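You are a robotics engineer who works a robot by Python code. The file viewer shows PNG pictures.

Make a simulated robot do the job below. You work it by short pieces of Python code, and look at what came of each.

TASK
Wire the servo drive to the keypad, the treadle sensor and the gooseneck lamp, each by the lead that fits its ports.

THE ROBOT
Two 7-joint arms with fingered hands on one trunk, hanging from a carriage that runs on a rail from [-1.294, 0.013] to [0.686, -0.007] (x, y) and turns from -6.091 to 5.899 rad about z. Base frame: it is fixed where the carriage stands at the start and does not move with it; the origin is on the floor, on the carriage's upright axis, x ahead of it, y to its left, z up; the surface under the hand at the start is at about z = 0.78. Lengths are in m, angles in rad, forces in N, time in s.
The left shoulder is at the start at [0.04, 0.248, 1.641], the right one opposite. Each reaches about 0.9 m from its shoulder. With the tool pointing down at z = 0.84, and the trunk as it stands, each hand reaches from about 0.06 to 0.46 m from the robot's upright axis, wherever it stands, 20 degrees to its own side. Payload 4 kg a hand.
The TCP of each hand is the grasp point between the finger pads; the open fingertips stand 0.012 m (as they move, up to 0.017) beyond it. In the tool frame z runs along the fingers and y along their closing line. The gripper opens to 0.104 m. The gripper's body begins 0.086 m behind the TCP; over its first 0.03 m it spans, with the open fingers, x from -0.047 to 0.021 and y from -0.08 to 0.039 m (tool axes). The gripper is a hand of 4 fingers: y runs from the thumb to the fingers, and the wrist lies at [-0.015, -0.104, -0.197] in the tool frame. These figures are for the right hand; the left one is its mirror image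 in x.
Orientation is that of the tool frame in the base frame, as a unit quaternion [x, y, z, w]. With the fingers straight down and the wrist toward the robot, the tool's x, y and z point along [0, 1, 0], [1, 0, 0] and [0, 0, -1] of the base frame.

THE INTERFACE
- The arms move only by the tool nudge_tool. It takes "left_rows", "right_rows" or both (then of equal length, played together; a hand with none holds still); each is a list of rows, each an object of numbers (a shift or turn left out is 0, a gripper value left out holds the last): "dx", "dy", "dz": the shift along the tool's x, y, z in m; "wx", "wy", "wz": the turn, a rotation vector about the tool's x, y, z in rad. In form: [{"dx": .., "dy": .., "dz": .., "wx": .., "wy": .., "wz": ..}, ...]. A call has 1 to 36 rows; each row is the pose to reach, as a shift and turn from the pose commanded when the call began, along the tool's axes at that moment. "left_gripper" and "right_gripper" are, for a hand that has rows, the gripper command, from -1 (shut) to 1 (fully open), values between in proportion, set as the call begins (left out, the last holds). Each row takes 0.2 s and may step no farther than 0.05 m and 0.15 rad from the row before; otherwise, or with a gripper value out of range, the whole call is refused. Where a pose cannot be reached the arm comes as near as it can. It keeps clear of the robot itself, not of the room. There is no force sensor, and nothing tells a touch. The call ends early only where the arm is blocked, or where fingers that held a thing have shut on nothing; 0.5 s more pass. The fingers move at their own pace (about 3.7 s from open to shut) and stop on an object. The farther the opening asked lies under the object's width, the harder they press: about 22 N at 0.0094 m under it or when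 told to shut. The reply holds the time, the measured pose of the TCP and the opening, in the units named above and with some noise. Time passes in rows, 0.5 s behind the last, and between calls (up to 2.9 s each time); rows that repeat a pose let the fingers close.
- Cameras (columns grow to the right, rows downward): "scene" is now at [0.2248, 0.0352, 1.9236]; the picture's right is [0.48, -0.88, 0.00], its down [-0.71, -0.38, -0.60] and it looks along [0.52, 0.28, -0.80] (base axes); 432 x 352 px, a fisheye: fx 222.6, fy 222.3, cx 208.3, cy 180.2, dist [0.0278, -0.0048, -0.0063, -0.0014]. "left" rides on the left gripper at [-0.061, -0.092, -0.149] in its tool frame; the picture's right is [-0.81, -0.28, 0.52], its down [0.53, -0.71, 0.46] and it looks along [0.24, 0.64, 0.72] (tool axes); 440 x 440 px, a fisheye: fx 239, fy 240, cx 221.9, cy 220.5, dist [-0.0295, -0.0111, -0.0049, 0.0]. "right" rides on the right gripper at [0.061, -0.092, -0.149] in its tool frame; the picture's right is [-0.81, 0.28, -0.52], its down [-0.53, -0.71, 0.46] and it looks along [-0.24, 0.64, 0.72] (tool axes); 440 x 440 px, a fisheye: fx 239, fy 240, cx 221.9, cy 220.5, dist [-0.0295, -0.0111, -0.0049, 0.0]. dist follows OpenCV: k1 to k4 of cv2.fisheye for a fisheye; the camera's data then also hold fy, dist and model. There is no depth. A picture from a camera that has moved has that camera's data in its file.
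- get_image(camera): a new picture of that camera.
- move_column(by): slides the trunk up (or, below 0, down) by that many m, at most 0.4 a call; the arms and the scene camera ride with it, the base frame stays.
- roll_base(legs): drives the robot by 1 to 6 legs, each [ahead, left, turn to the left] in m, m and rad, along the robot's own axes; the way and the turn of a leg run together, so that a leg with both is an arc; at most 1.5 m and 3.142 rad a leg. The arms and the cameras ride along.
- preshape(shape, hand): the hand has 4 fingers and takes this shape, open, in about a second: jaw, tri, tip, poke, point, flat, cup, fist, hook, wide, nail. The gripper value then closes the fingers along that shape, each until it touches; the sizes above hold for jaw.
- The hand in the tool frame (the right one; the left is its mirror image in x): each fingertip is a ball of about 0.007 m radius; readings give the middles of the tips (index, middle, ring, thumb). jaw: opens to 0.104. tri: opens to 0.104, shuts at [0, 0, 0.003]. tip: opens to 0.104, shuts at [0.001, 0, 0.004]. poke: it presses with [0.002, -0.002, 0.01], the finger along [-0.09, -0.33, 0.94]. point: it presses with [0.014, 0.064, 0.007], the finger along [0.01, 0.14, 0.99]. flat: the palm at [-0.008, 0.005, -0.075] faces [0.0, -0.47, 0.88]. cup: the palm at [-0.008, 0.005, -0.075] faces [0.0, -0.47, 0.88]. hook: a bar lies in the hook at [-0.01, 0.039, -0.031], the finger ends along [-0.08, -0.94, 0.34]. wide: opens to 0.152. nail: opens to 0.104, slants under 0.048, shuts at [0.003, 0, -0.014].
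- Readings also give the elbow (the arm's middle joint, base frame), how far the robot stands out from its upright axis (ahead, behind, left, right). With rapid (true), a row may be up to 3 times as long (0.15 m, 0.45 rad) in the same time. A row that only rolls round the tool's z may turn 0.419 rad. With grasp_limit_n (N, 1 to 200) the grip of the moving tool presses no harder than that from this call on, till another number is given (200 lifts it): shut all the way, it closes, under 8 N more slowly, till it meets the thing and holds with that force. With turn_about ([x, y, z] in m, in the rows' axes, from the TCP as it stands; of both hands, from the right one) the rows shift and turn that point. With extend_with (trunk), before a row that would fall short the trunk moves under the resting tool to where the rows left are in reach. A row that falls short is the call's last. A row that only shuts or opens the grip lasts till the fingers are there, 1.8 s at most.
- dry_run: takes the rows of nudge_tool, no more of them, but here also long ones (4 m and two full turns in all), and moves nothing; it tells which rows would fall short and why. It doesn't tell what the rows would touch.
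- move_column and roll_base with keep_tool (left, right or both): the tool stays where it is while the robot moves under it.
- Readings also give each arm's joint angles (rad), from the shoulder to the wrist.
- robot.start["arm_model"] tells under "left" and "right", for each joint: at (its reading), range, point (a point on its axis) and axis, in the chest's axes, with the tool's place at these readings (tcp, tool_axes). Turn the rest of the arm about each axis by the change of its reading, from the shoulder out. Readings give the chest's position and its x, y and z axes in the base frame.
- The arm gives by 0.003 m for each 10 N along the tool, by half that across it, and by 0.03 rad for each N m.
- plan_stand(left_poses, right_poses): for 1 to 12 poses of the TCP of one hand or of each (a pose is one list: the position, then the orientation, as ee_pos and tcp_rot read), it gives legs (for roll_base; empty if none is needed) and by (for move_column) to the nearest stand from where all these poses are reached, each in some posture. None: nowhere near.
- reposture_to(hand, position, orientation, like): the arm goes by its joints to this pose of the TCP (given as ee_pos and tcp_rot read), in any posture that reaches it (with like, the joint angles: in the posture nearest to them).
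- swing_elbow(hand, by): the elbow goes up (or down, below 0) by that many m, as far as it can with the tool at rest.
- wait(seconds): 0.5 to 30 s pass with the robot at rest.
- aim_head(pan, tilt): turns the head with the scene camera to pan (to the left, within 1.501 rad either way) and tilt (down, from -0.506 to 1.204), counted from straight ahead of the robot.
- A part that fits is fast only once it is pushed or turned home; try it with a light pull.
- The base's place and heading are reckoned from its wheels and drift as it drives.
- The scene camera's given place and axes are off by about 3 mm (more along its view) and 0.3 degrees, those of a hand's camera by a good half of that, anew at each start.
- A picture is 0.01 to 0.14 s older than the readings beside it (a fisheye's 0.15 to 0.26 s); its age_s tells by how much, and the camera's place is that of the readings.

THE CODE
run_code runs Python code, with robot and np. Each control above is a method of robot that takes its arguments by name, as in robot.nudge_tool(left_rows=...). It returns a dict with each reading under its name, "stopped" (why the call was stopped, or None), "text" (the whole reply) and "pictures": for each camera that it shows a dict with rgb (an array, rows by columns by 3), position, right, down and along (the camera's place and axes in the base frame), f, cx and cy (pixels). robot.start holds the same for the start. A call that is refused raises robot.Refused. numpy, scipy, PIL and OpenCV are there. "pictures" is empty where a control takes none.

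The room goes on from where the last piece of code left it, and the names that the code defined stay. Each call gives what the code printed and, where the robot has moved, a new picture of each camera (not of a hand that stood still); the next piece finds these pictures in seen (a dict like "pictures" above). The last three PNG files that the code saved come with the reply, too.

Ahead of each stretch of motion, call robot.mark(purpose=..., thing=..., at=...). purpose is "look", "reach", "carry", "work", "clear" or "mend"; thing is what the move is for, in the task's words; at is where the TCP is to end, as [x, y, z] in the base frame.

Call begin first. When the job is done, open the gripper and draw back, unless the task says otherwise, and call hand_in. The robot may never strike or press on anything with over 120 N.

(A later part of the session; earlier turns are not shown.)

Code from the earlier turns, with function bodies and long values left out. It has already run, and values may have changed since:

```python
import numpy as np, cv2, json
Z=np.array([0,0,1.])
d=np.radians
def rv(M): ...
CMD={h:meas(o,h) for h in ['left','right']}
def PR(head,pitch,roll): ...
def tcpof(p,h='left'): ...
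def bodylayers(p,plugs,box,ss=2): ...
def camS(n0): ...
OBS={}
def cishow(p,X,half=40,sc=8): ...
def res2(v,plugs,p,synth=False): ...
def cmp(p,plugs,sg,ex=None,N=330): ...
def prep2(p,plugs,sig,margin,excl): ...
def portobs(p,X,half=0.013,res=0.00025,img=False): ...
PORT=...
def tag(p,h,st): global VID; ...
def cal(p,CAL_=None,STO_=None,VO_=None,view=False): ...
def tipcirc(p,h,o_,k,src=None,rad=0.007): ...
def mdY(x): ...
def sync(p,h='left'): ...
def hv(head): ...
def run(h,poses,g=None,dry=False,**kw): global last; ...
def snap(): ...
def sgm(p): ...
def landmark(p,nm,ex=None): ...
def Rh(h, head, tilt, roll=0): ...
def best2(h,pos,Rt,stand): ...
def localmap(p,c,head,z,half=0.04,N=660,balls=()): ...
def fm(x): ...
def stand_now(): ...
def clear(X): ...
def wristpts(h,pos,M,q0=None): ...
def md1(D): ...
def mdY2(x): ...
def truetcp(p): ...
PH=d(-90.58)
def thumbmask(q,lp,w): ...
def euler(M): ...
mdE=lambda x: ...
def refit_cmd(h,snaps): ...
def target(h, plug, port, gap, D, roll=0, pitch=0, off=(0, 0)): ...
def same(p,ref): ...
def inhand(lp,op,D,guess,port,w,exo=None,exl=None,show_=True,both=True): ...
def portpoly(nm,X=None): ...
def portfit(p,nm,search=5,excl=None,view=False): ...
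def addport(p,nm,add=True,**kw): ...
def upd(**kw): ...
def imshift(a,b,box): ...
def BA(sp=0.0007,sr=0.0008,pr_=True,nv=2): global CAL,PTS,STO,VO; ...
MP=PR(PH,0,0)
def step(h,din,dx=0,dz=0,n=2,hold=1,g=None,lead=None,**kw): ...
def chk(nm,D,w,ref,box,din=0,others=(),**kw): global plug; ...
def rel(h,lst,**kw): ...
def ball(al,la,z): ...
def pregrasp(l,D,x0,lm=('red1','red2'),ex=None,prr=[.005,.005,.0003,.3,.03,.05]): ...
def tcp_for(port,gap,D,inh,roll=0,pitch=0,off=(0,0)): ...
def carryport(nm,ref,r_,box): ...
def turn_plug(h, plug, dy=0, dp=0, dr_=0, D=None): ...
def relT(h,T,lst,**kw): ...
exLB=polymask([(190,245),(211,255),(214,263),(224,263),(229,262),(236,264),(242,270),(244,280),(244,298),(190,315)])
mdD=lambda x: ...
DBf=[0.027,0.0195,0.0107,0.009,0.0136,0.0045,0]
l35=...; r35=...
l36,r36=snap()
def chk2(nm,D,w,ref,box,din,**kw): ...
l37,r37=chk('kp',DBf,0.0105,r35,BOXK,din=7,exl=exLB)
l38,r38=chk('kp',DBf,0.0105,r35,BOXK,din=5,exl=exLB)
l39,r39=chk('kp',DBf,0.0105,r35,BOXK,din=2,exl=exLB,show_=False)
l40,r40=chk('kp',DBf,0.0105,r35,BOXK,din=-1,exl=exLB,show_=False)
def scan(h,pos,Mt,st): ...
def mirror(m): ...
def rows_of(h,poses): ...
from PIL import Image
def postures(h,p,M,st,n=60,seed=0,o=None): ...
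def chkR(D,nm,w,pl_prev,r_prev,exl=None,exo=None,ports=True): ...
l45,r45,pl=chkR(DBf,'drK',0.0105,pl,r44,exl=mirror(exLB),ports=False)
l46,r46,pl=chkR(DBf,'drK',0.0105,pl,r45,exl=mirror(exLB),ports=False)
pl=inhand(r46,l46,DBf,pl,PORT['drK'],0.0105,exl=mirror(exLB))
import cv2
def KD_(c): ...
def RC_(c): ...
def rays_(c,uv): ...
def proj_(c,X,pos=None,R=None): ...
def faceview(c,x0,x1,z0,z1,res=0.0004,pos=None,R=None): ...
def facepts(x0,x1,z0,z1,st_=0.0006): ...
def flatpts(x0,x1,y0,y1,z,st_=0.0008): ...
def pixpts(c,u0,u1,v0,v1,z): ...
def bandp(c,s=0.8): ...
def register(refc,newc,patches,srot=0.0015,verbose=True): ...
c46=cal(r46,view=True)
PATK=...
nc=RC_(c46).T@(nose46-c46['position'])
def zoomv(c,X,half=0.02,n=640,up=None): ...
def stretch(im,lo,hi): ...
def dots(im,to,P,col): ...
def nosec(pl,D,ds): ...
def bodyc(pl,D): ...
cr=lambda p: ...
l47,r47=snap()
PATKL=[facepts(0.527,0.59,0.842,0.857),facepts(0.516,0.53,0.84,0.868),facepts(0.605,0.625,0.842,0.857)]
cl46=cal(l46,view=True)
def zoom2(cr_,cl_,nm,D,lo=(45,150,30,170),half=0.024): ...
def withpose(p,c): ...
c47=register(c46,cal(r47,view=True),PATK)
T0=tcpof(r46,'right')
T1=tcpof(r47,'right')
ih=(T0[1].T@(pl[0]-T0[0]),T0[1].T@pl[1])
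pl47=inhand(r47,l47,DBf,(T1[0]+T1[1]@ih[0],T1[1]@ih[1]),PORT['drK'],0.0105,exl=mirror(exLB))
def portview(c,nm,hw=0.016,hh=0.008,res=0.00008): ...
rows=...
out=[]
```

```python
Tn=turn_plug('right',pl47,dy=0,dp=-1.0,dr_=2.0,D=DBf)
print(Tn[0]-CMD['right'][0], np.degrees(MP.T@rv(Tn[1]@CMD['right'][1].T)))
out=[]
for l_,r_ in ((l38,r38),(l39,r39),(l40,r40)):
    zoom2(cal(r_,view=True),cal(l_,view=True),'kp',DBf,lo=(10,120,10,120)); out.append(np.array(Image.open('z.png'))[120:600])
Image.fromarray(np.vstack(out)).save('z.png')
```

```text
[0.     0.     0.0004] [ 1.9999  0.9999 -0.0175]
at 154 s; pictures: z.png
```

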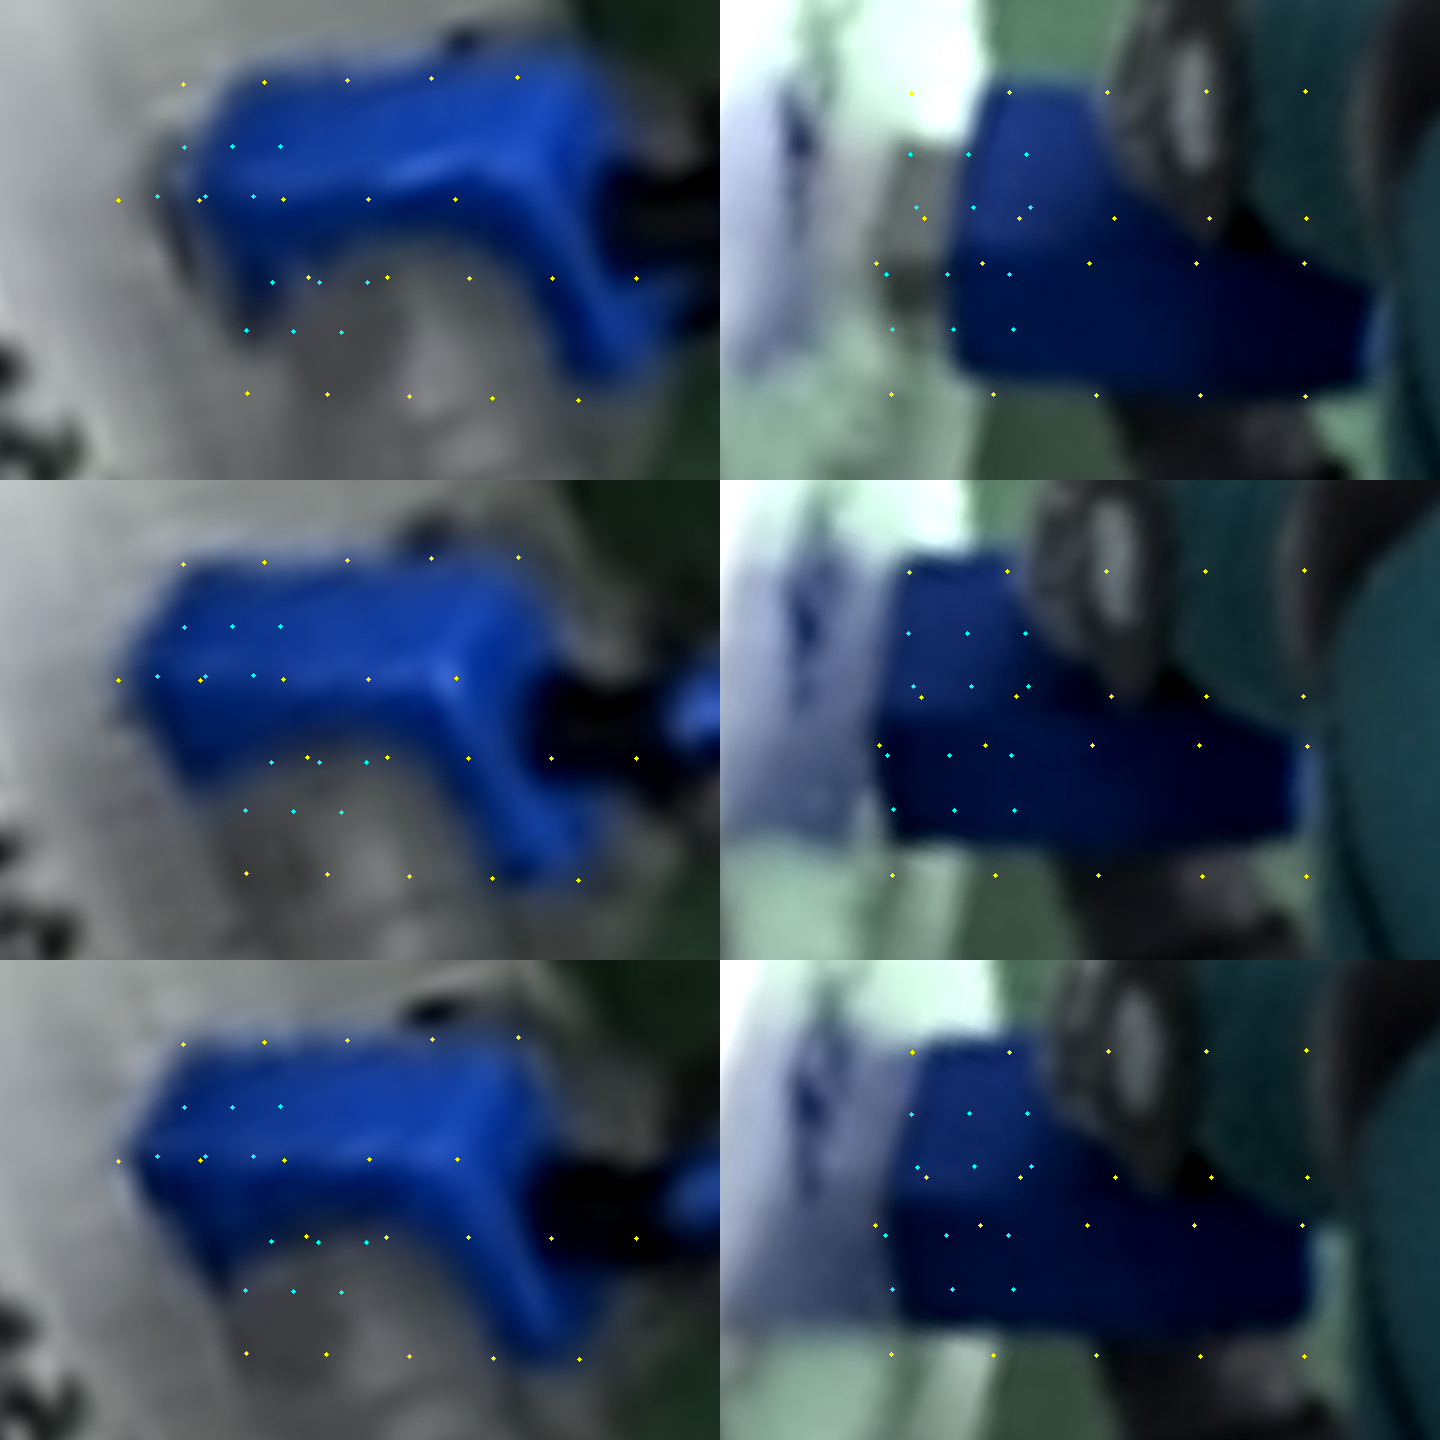

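```python
r=relT('right',Tn,[(-2.0,0.4,-1.0),(-1.8,0.4,-1.5),(-0.5,0.4,-1.5),(0.8,0.4,-1.5),(0.8,0.4,-1.5)])
l48,r48=snap()
c48=register(c46,cal(r48,view=True),PATK)
print('nose if rigid',(MP.T@(c48['position']+RC_(c48)@nc-PORT['drK'])*1000+[0,0,0.5]).round(2))
zoom2(c48,withpose(l48,cl46),'drK',DBf,lo=(30,140,20,150))
Image.fromarray(np.hstack([stretch(cr(r48),30,150),stretch(cr(r48)-cr(r46),-40,40)])).save('y.png')
```

```text
t 154.7 stopped None chest [0.6807, -0.0074, 1.4705] base [0.686, -0.0064, -0.985]
right [ 0.5583 -0.2306  0.8217] err [ 0.1  2.4 -3.2] mm [ 0.24  0.09 -0.  ] deg; open 0.0071 q [-0.559, 0.801, -1.025, 1.511, -1.733, -0.658, -1.019] elbow [0.2498, -0.1996, 1.2536]
   tips [[0.0019, 0.0104, 0.0037], [-0.0094, -0.0019, -0.0589], [-0.0248, -0.0033, -0.0657], [0.0009, -0.0115, 0.0028]]
   chest [[0.5543, -0.8323, -0.0001], [0.8323, 0.5543, 0.0001], [0.0, -0.0001, 1.0]]
snap 44 tcp [ 0.7334 -0.1389  0.856 ] -cmd [ 0.47  0.1  -1.3 ] [ 0.   -0.01  0.02]
reg [-0.8  -0.38 -0.61  2.52  2.84 -1.3 ] [0.12, 0.31, 0.37, 0.37, 0.28]
nose if rigid [ 0.1   1.02 -1.6 ]
at 155 s; pictures: scene, right, z.png, y.png
```

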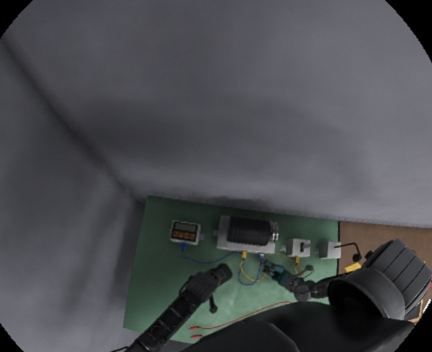

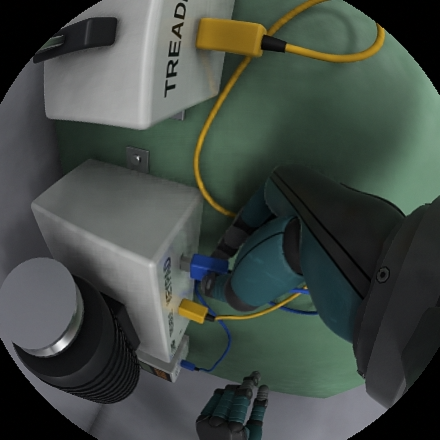

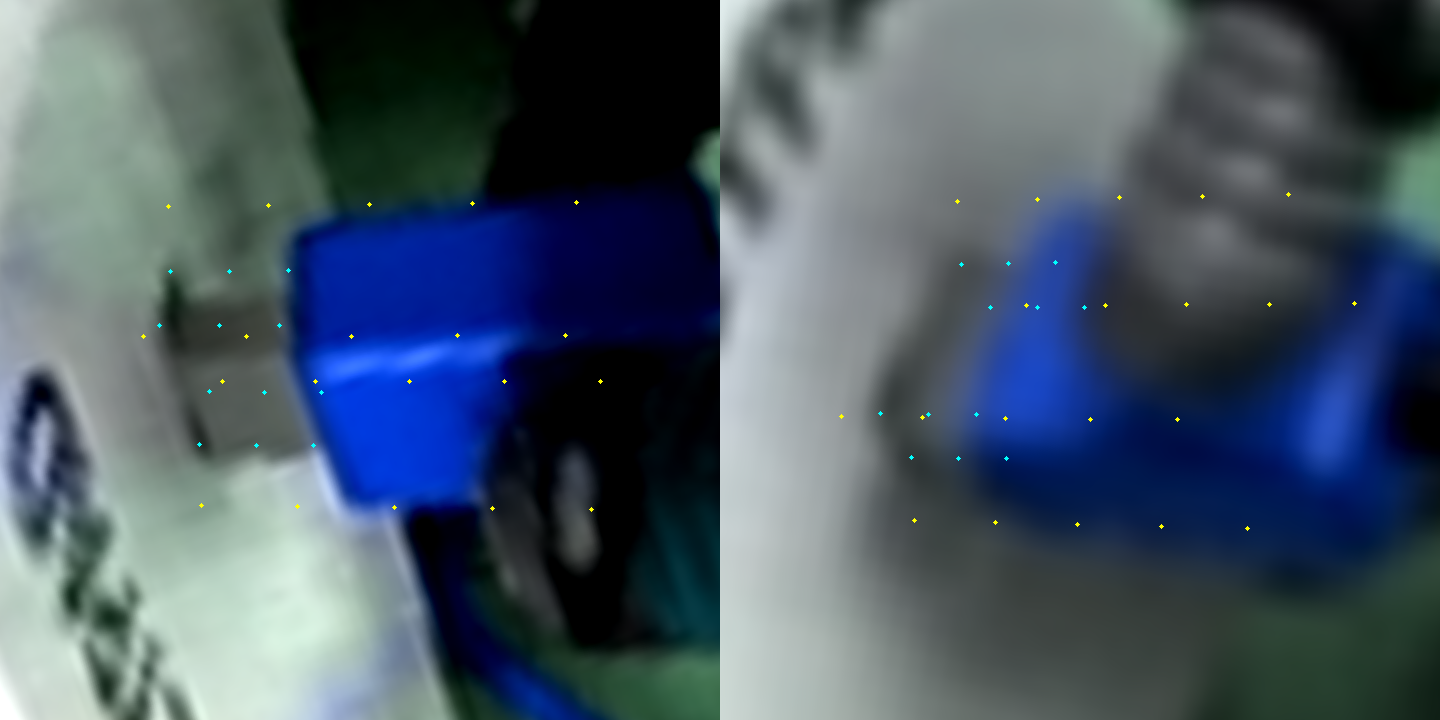

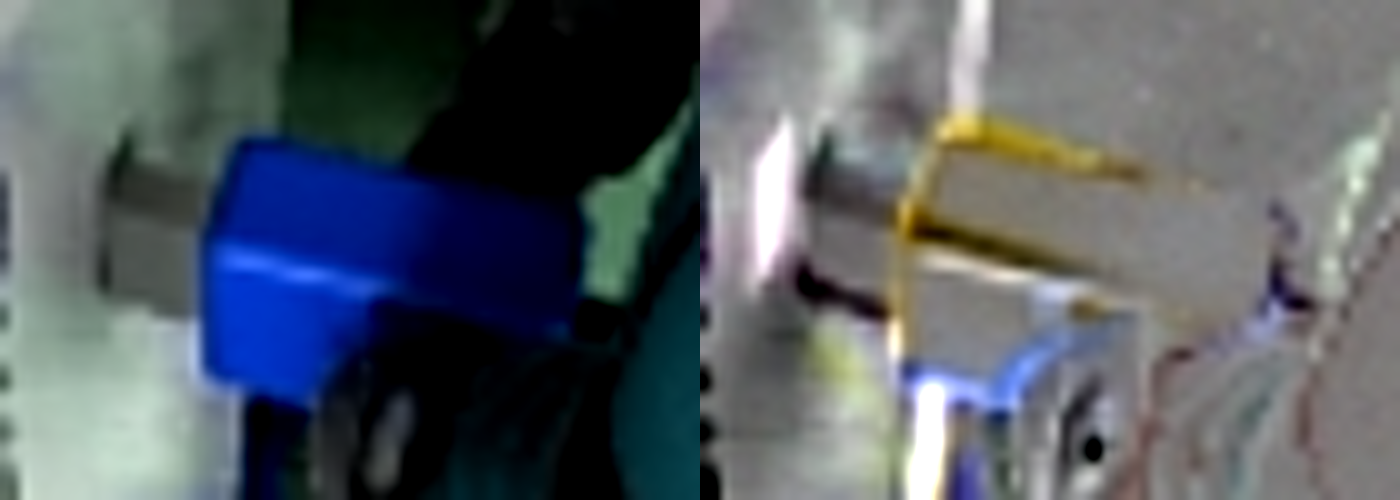

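```python
robot.mark(purpose='mend',thing='line the keypad lead plug up with the servo drive port',at=[0.557,-0.230,0.824])
r=rel('right',[(-3.0,-0.5,0.5),(-3.0,-0.8,0.9),(-3.0,-0.8,0.9)])
l49,r49=snap()
c49=register(c46,cal(r49,view=True),PATK)
print('nose if rigid',(MP.T@(c49['position']+RC_(c49)@nc-PORT['drK'])*1000+[0,0,0.5]).round(2))
zoom2(c49,withpose(l49,cl46),'drK',DBf,lo=(30,140,20,150))
Image.fromarray(np.vstack([np.hstack([stretch(cr(r49),30,150),stretch(cr(r49)-cr(r46),-40,40)]),np.hstack([stretch(cr(r48)-cr(r47),-40,40),stretch(cr(r49)-cr(r48),-40,40)])])).save('y.png')
```

```text
t 155.4 stopped None chest [0.6807, -0.0075, 1.4705] base [0.686, -0.0064, -0.985]
right [ 0.5559 -0.228   0.8234] err [-1.5  2.  -2.4] mm [ 0.31 -0.06 -0.23] deg; open 0.0071 q [-0.562, 0.799, -1.028, 1.508, -1.738, -0.665, -1.018] elbow [0.2513, -0.1982, 1.2552]
   tips [[0.0019, 0.0104, 0.0037], [-0.0094, -0.0019, -0.0589], [-0.0248, -0.0033, -0.0657], [0.0009, -0.0115, 0.0028]]
   chest [[0.5543, -0.8323, 0.0], [0.8323, 0.5543, 0.0], [0.0, 0.0, 1.0]]
snap 45 tcp [ 0.7333 -0.139   0.856 ] -cmd [ 0.36 -0.   -1.3 ] [-0.   -0.01  0.03]
reg [ 1.51 -1.15  0.88  3.83  1.48 -0.67] [0.1, 0.26, 0.31, 0.61, 0.22]
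nose if rigid [-1.81  0.61 -1.67]
at 155 s; pictures: scene, right, z.png, y.png
```

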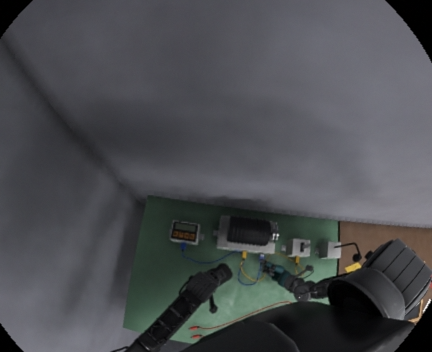

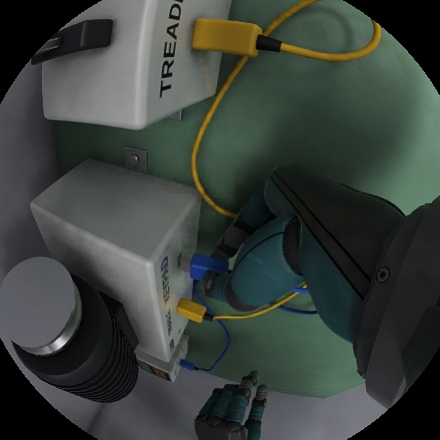

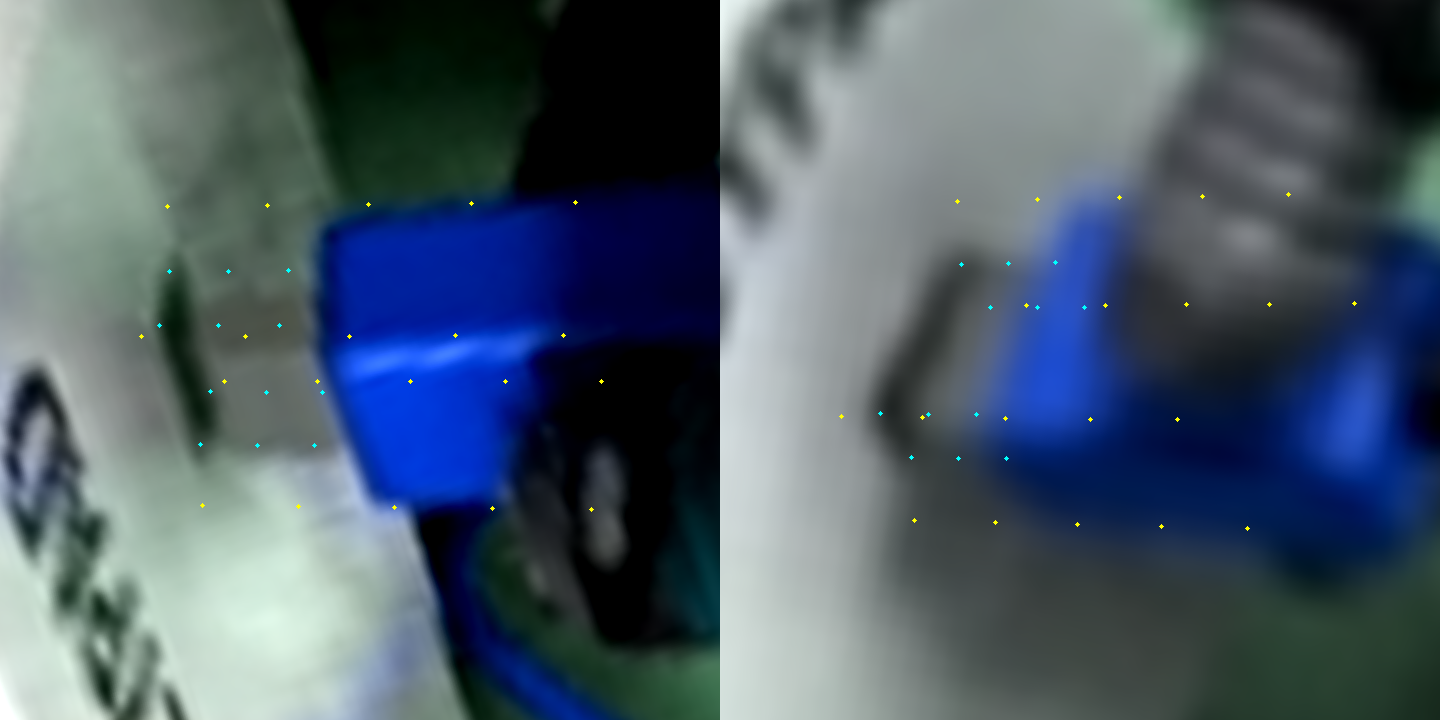

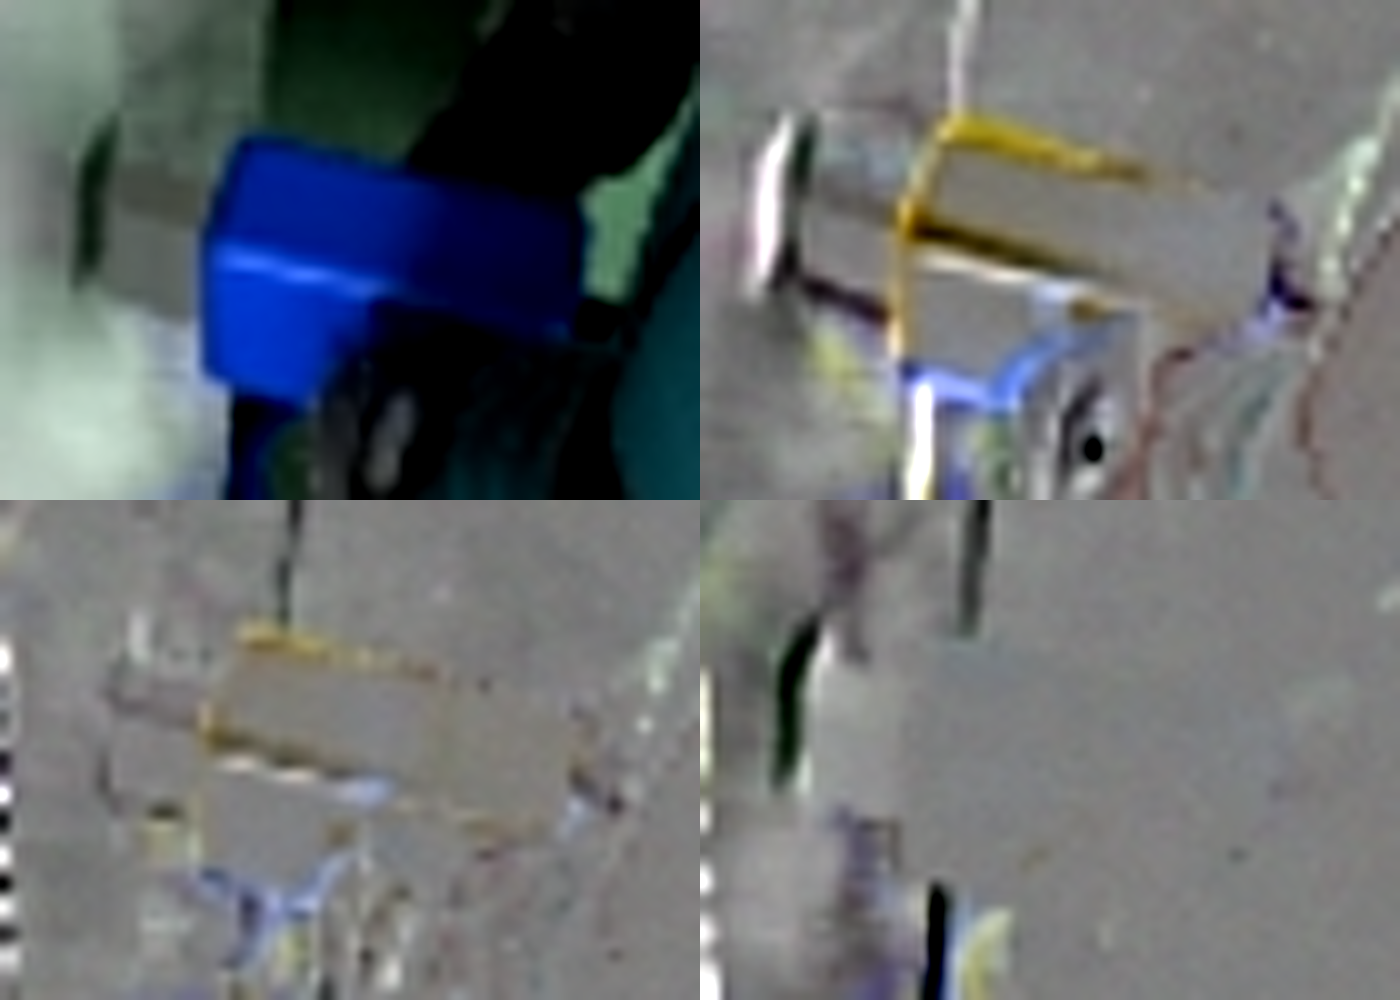

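```python
T1=CMD['right']; plc=(T1[0]+T1[1]@np.array([0.0036,-0.002,0.006]),PR(PH,d(6.5),0))
Tn=turn_plug('right',plc,dy=0,dp=-6.5,dr_=0,D=DBf)
print(MP.T@(Tn[0]-CMD['right'][0])*1000, np.degrees(MP.T@rv(Tn[1]@CMD['right'][1].T)), plc[1][:,0])
r=relT('right',Tn,[(-0.3,-0.3,-1.9)]*4)
l50,r50=snap()
c50=register(c46,cal(r50,view=True),PATK)
nose49=PORT['drK']+MP@np.array([-0.0016,0.00036,0.00164]); nc=RC_(c49).T@(nose49-c49['position'])
print('nose if rigid',(MP.T@(c50['position']+RC_(c50)@nc-PORT['drK'])*1000).round(2))
zoom2(c50,withpose(l50,cl46),'drK',DBf,lo=(30,140,20,150))
Image.fromarray(np.hstack([stretch(cr(r50),30,150),stretch(cr(r50)-cr(r49),-40,40)])).save('y.png')
```

```text
[-0.302  -0.      3.2148] [-0.   6.5  0. ] [-0.0101 -0.9935  0.1132]
t 156.3 stopped None chest [0.6806, -0.0076, 1.4705] base [0.686, -0.0064, -0.985]
right [ 0.5563 -0.2294  0.8266] err [-0.8 -0.  -0.5] mm [ 0.02  0.13 -0.4 ] deg; open 0.0071 q [-0.56, 0.855, -1.025, 1.576, -1.679, -0.572, -0.984] elbow [0.2473, -0.208, 1.2635]
   tips [[0.0019, 0.0104, 0.0037], [-0.0094, -0.0019, -0.0589], [-0.0248, -0.0033, -0.0657], [0.0009, -0.0115, 0.0028]]
   chest [[0.5543, -0.8323, 0.0001], [0.8323, 0.5543, -0.0002], [0.0001, 0.0002, 1.0]]
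snap 46 tcp [ 0.7324 -0.1403  0.8563] -cmd [-0.56 -1.24 -0.92] [0.09 0.02 0.  ]
reg [0.34 0.84 1.14 0.91 3.24 0.31] [0.24, 0.45, 0.49, 0.6, 0.67]
nose if rigid [-2.1   0.37  0.65]
at 156 s; pictures: scene, right, z.png, y.png
```

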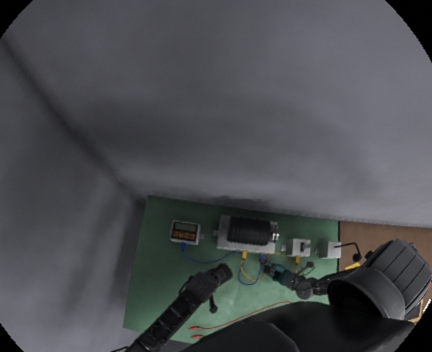

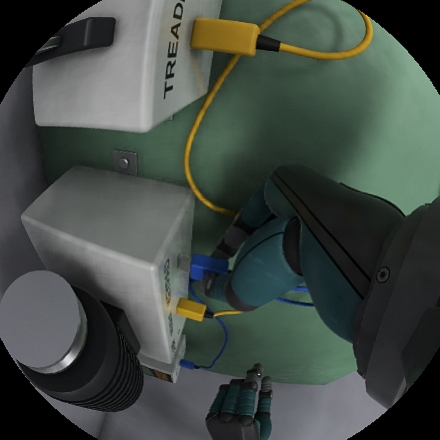

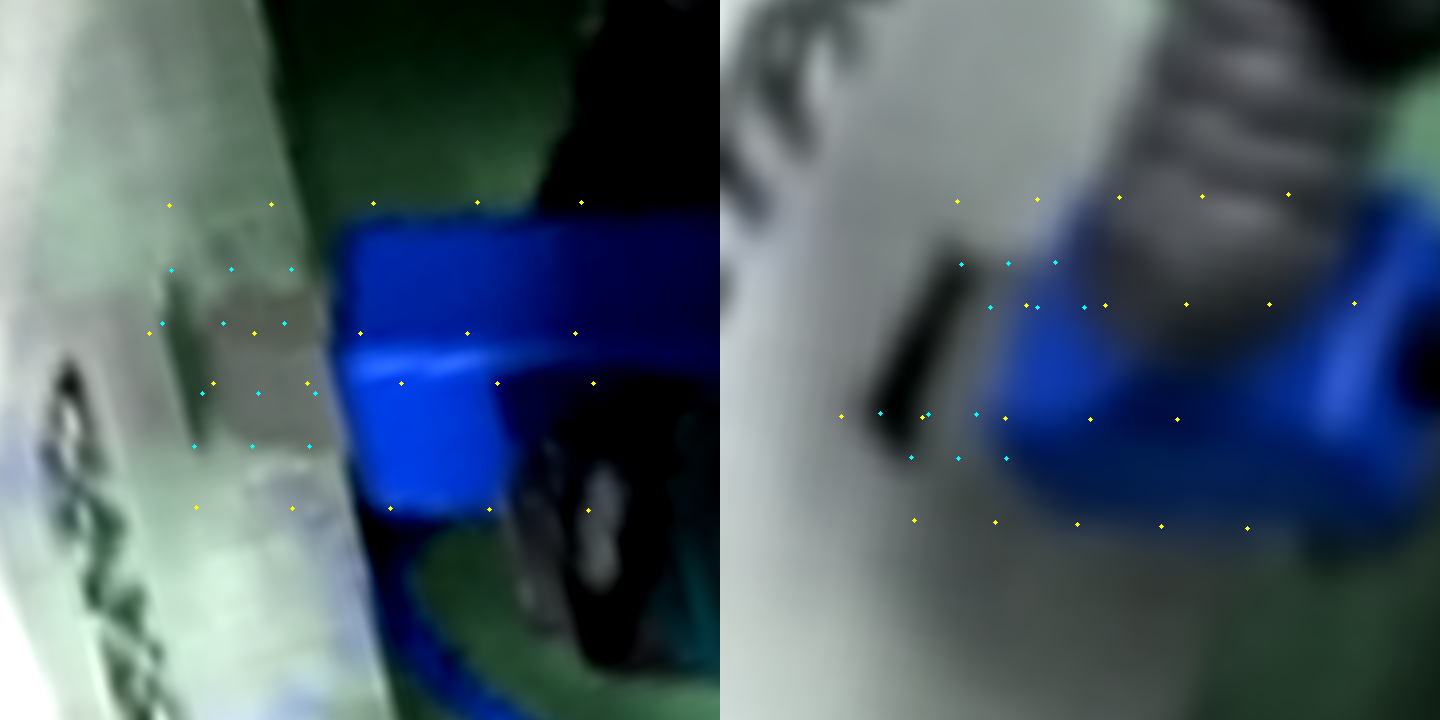

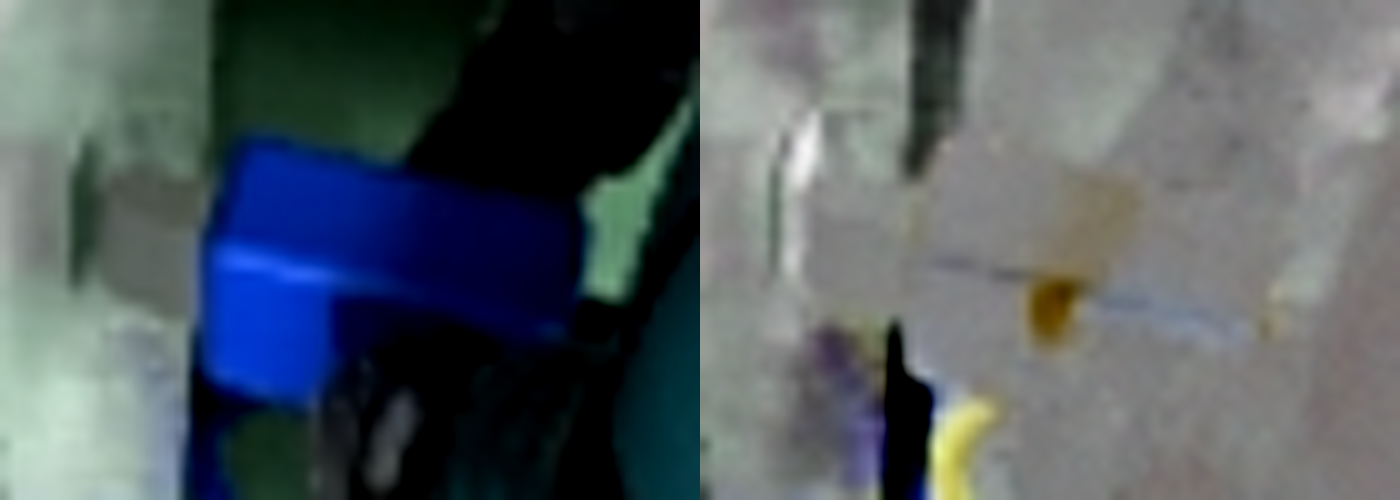

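```python
robot.mark(purpose='work',thing='press the keypad lead plug into the servo drive',at=[0.556,-0.241,0.826])
r=rel('right',[(1.5,-0.6,-0.6),(3.2,-0.6,-0.6),(4.8,-0.5,-0.4),(6.5,-0.3,0.0),(6.5,-0.3,0.0)])
l51,r51=snap()
c51=register(c50,cal(r51,view=True),PATK)
print('nose if rigid',(MP.T@(c51['position']+RC_(c51)@nc-PORT['drK'])*1000).round(2))
zoom2(c51,withpose(l51,cl46),'drK',DBf,lo=(30,140,20,150))
Image.fromarray(np.hstack([stretch(cr(r51),30,150),stretch(cr(r51)-cr(r50),-40,40)])).save('y.png')
```

```text
t 157.8 stopped None chest [0.6806, -0.0072, 1.4705] base [0.686, -0.0064, -0.985]
right [ 0.5551 -0.2327  0.8251] err [-1.6  3.2 -2. ] mm [ 0.22  0.14 -0.12] deg; open 0.0048 q [-0.553, 0.864, -1.025, 1.574, -1.684, -0.564, -0.969] elbow [0.2457, -0.2122, 1.2675]
   tips [[0.0012, 0.0103, 0.0051], [-0.0094, -0.0019, -0.0589], [-0.0252, -0.0038, -0.0649], [-0.001, -0.01, 0.0024]]
   chest [[0.5543, -0.8323, -0.0004], [0.8323, 0.5543, 0.0002], [0.0001, -0.0004, 1.0]]
snap 47 tcp [ 0.7335 -0.1381  0.8553] -cmd [ 0.54  0.92 -1.95] [0.11 0.02 0.01]
reg [ 0.96  0.58 -0.1  -0.97  7.72 -0.76] [0.16, 0.48, 0.32, 0.39, 0.89]
nose if rigid [ 1.95 -1.92 -0.49]
at 158 s; pictures: scene, right, z.png, y.png
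```

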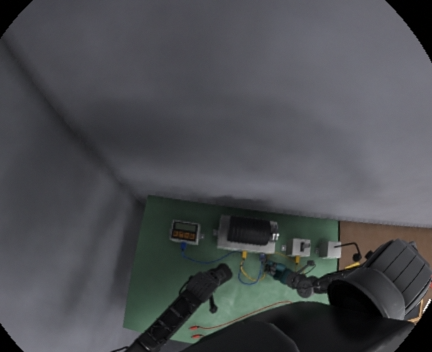

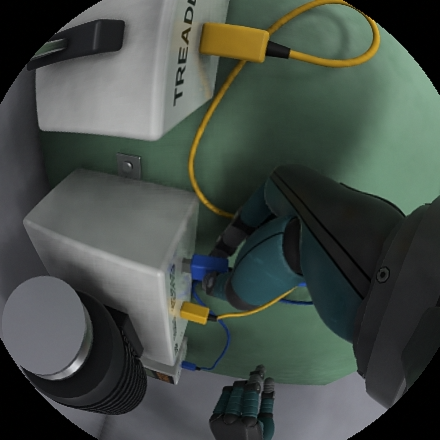

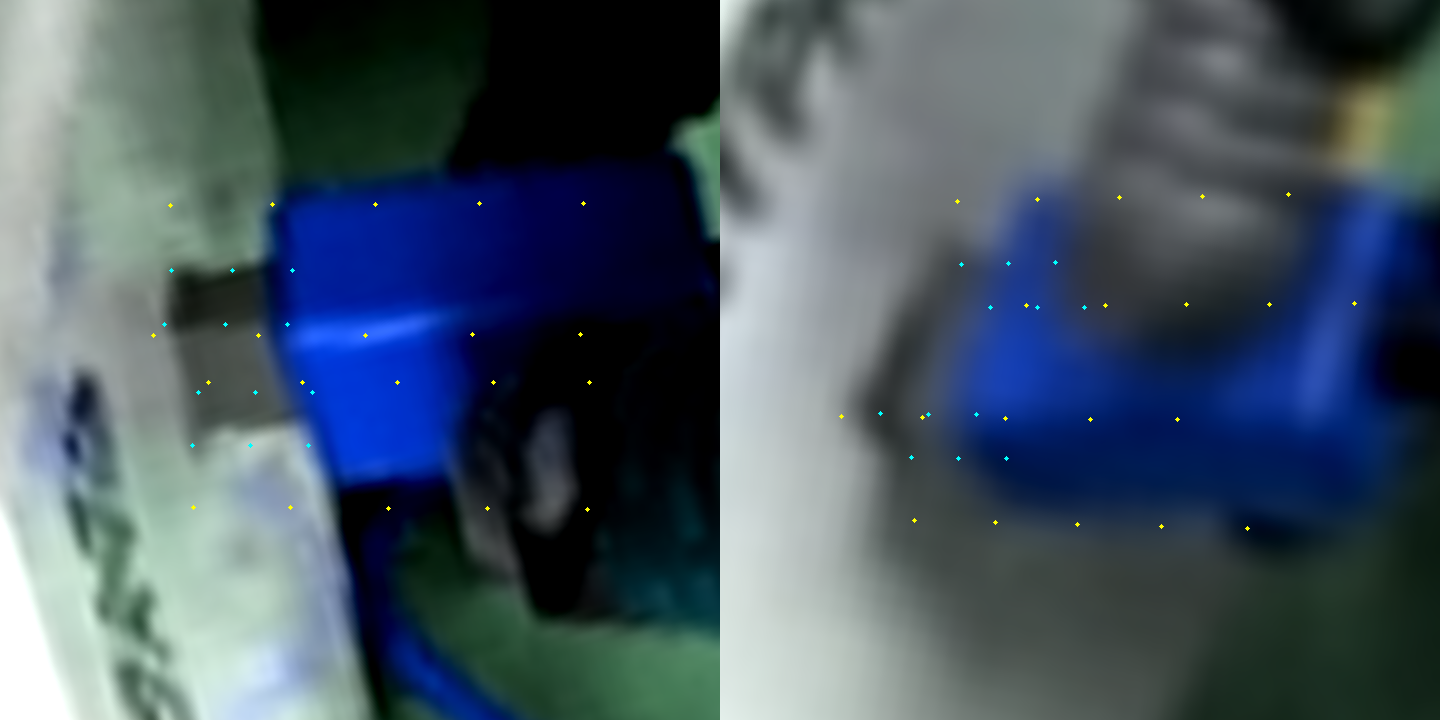

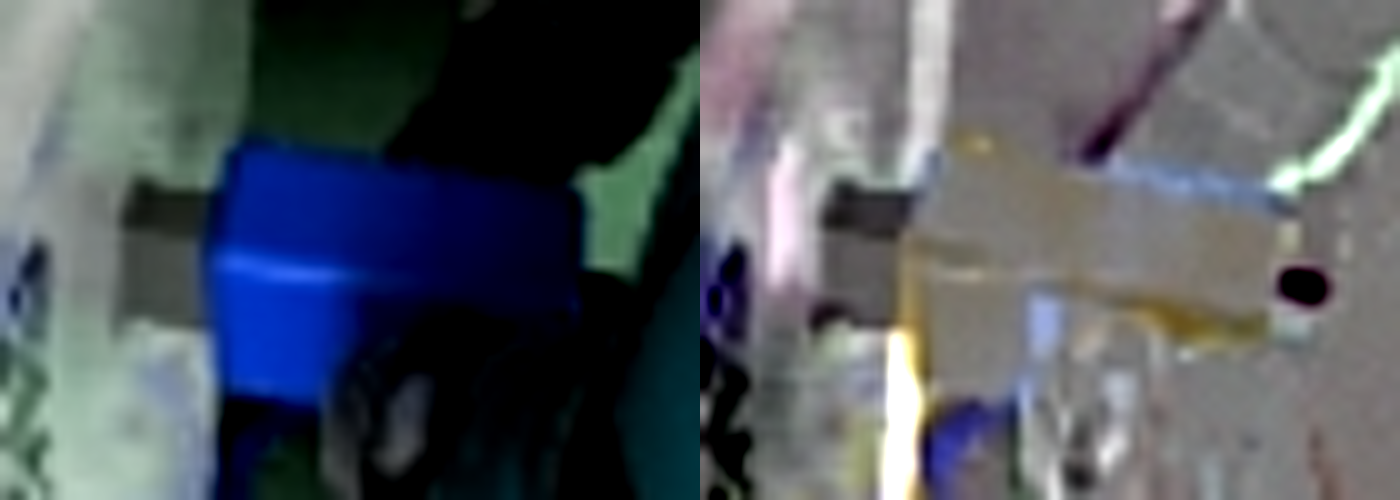

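```python
r=rel('right',[(1.0,1.8,0.9),(3,2.8,1.6),(5,3.5,2.3),(7.5,4.2,3.0),(7.5,4.2,3.0)])
l52,r52=snap()
c52=register(c50,cal(r52,view=True),PATK[:4])
print('nose if rigid',(MP.T@(c52['position']+RC_(c52)@nc-PORT['drK'])*1000).round(2))
cl52=register(cl46,cal(l52,view=True),PATKL[:2],srot=0.001)
zoom2(c52,cl52,'drK',DBf,lo=(20,130,20,150))
Image.fromarray(np.hstack([stretch(cr(r52),20,130),stretch(cr(r52)-cr(r50),-40,40)])).save('y.png')
```

```text
t 159.0 stopped None chest [0.6804, -0.0049, 1.4704] base [0.686, -0.0064, -0.985]
right [ 0.5563 -0.2339  0.8264] err [-4.6  9.5 -3.7] mm [0.6  0.17 0.08] deg; open 0.0046 q [-0.555, 0.871, -1.018, 1.59, -1.667, -0.55, -0.984] elbow [0.2432, -0.218, 1.268]
   tips [[0.0012, 0.0103, 0.0051], [-0.0094, -0.0019, -0.0589], [-0.0252, -0.0038, -0.0649], [0.0002, -0.0094, 0.0018]]
   chest [[0.5542, -0.8324, -0.0014], [0.8324, 0.5542, 0.0006], [0.0003, -0.0015, 1.0]]
snap 48 tcp [ 0.7318 -0.1387  0.8557] -cmd [-1.09  0.33 -1.59] [ 0.21  0.09 -0.01]
reg [ 0.6   0.04  1.18 -0.92  5.96 -0.97] [0.19, 0.46, 0.32, 0.37]
nose if rigid [4.36 0.24 1.48]
reg [ 1.8   1.9   0.8   0.01  0.02 -0.1 ] [0.19, 0.22]
at 159 s; pictures: scene, z.png, y.png
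```

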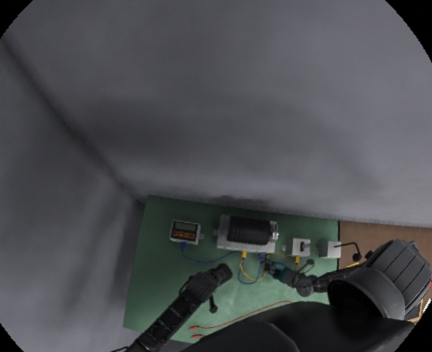

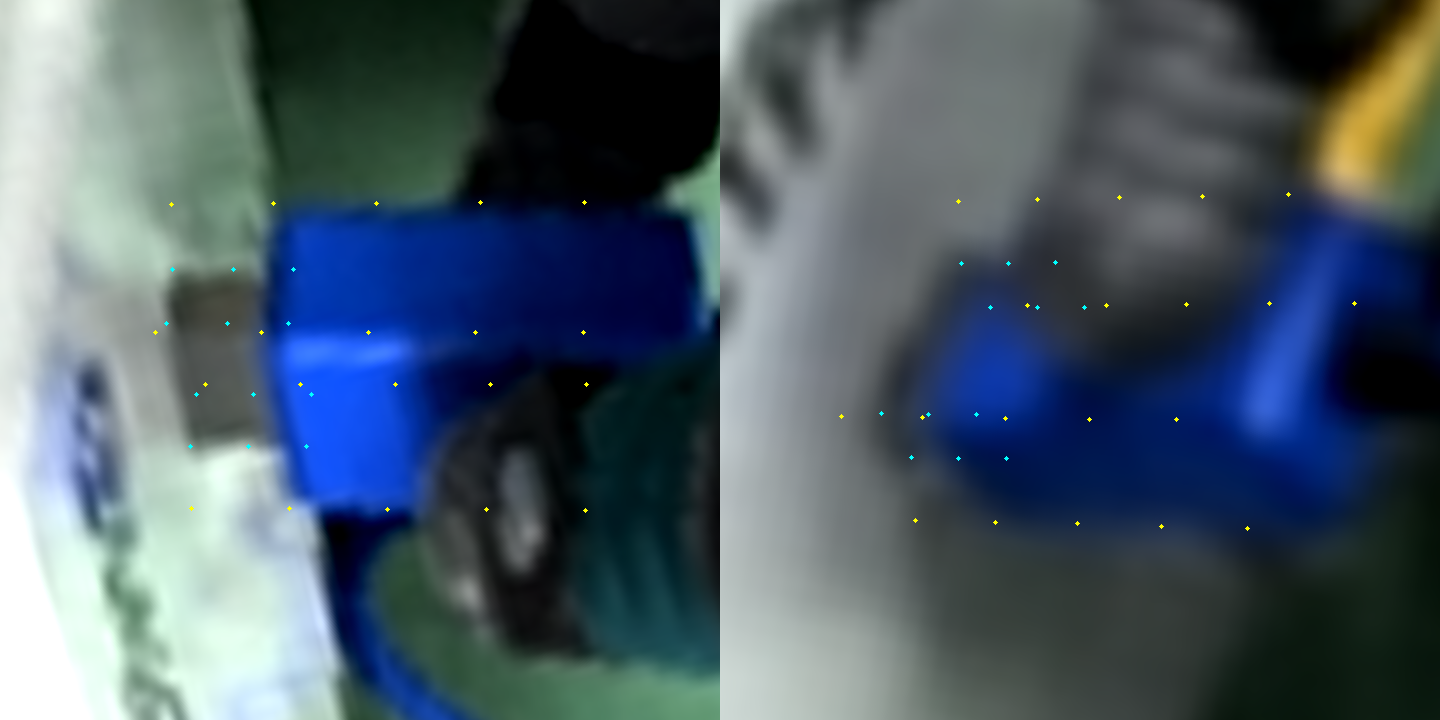

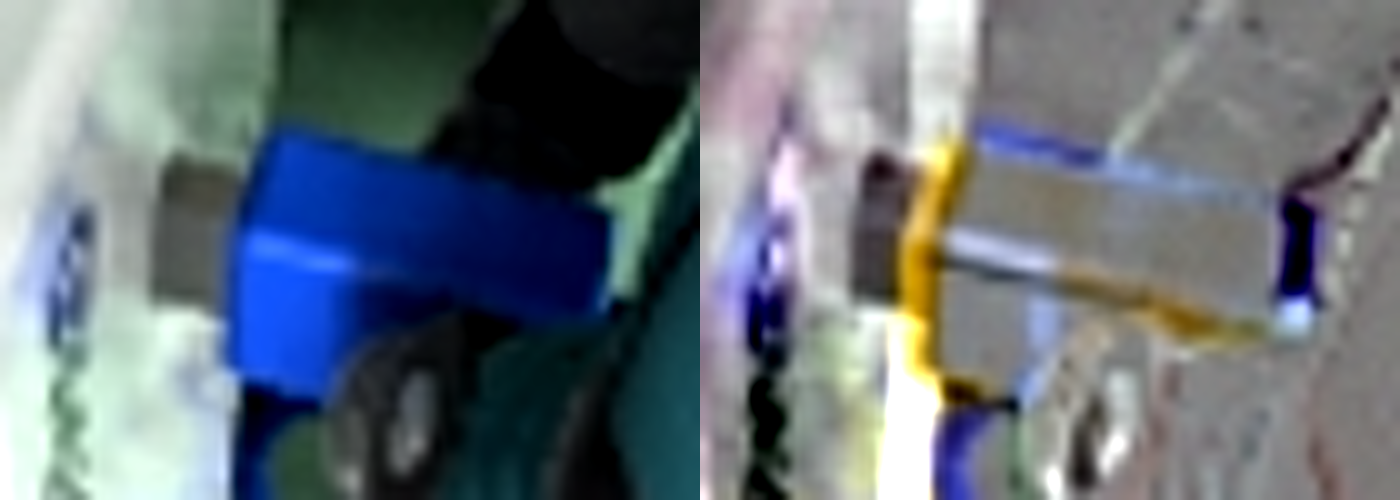

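```python
r=rel('right',[(2.5,0.5,0.7),(5,0.9,1.2),(7.5,1.0,1.4),(7.5,1.0,1.4)])
l53,r53=snap()
c53=register(c50,cal(r53,view=True),PATK[:4])
print('nose if rigid',(MP.T@(c53['position']+RC_(c53)@nc-PORT['drK'])*1000).round(2))
cl53=register(cl46,cal(l53,view=True),PATKL[:2],srot=0.001)
zoom2(c53,cl53,'drK',DBf,lo=(20,130,20,150))
Image.fromarray(np.hstack([stretch(cr(r53),20,130),stretch(cr(r53)-cr(r50),-40,40)])).save('y.png')
```

```text
t 159.9 stopped None chest [0.6809, -0.0052, 1.4711] base [0.686, -0.0064, -0.985]
right [ 0.5586 -0.2378  0.8275] err [-3.2 13.1 -4. ] mm [0.96 0.2  0.05] deg; open 0.0047 q [-0.552, 0.88, -1.011, 1.6, -1.651, -0.536, -0.991] elbow [0.243, -0.2204, 1.2699]
   tips [[0.0014, 0.0114, 0.0052], [-0.0094, -0.0019, -0.0589], [-0.0252, -0.0038, -0.0649], [-0.0013, -0.0097, 0.0016]]
   chest [[0.5542, -0.8323, -0.002], [0.8324, 0.5542, 0.0011], [0.0002, -0.0023, 1.0]]
snap 49 tcp [ 0.7332 -0.1359  0.8559] -cmd [ 0.31  3.17 -1.35] [ 0.33  0.03 -0.01]
reg [-0.2   0.62 -0.32 -1.42  6.49  0.46] [0.26, 0.57, 0.35, 0.3]
nose if rigid [6.68 1.86 2.17]
reg [ 0.23  0.34  0.47  0.04  0.05 -0.09] [0.22, 0.25]
at 160 s; pictures: scene, right, z.png, y.png
```

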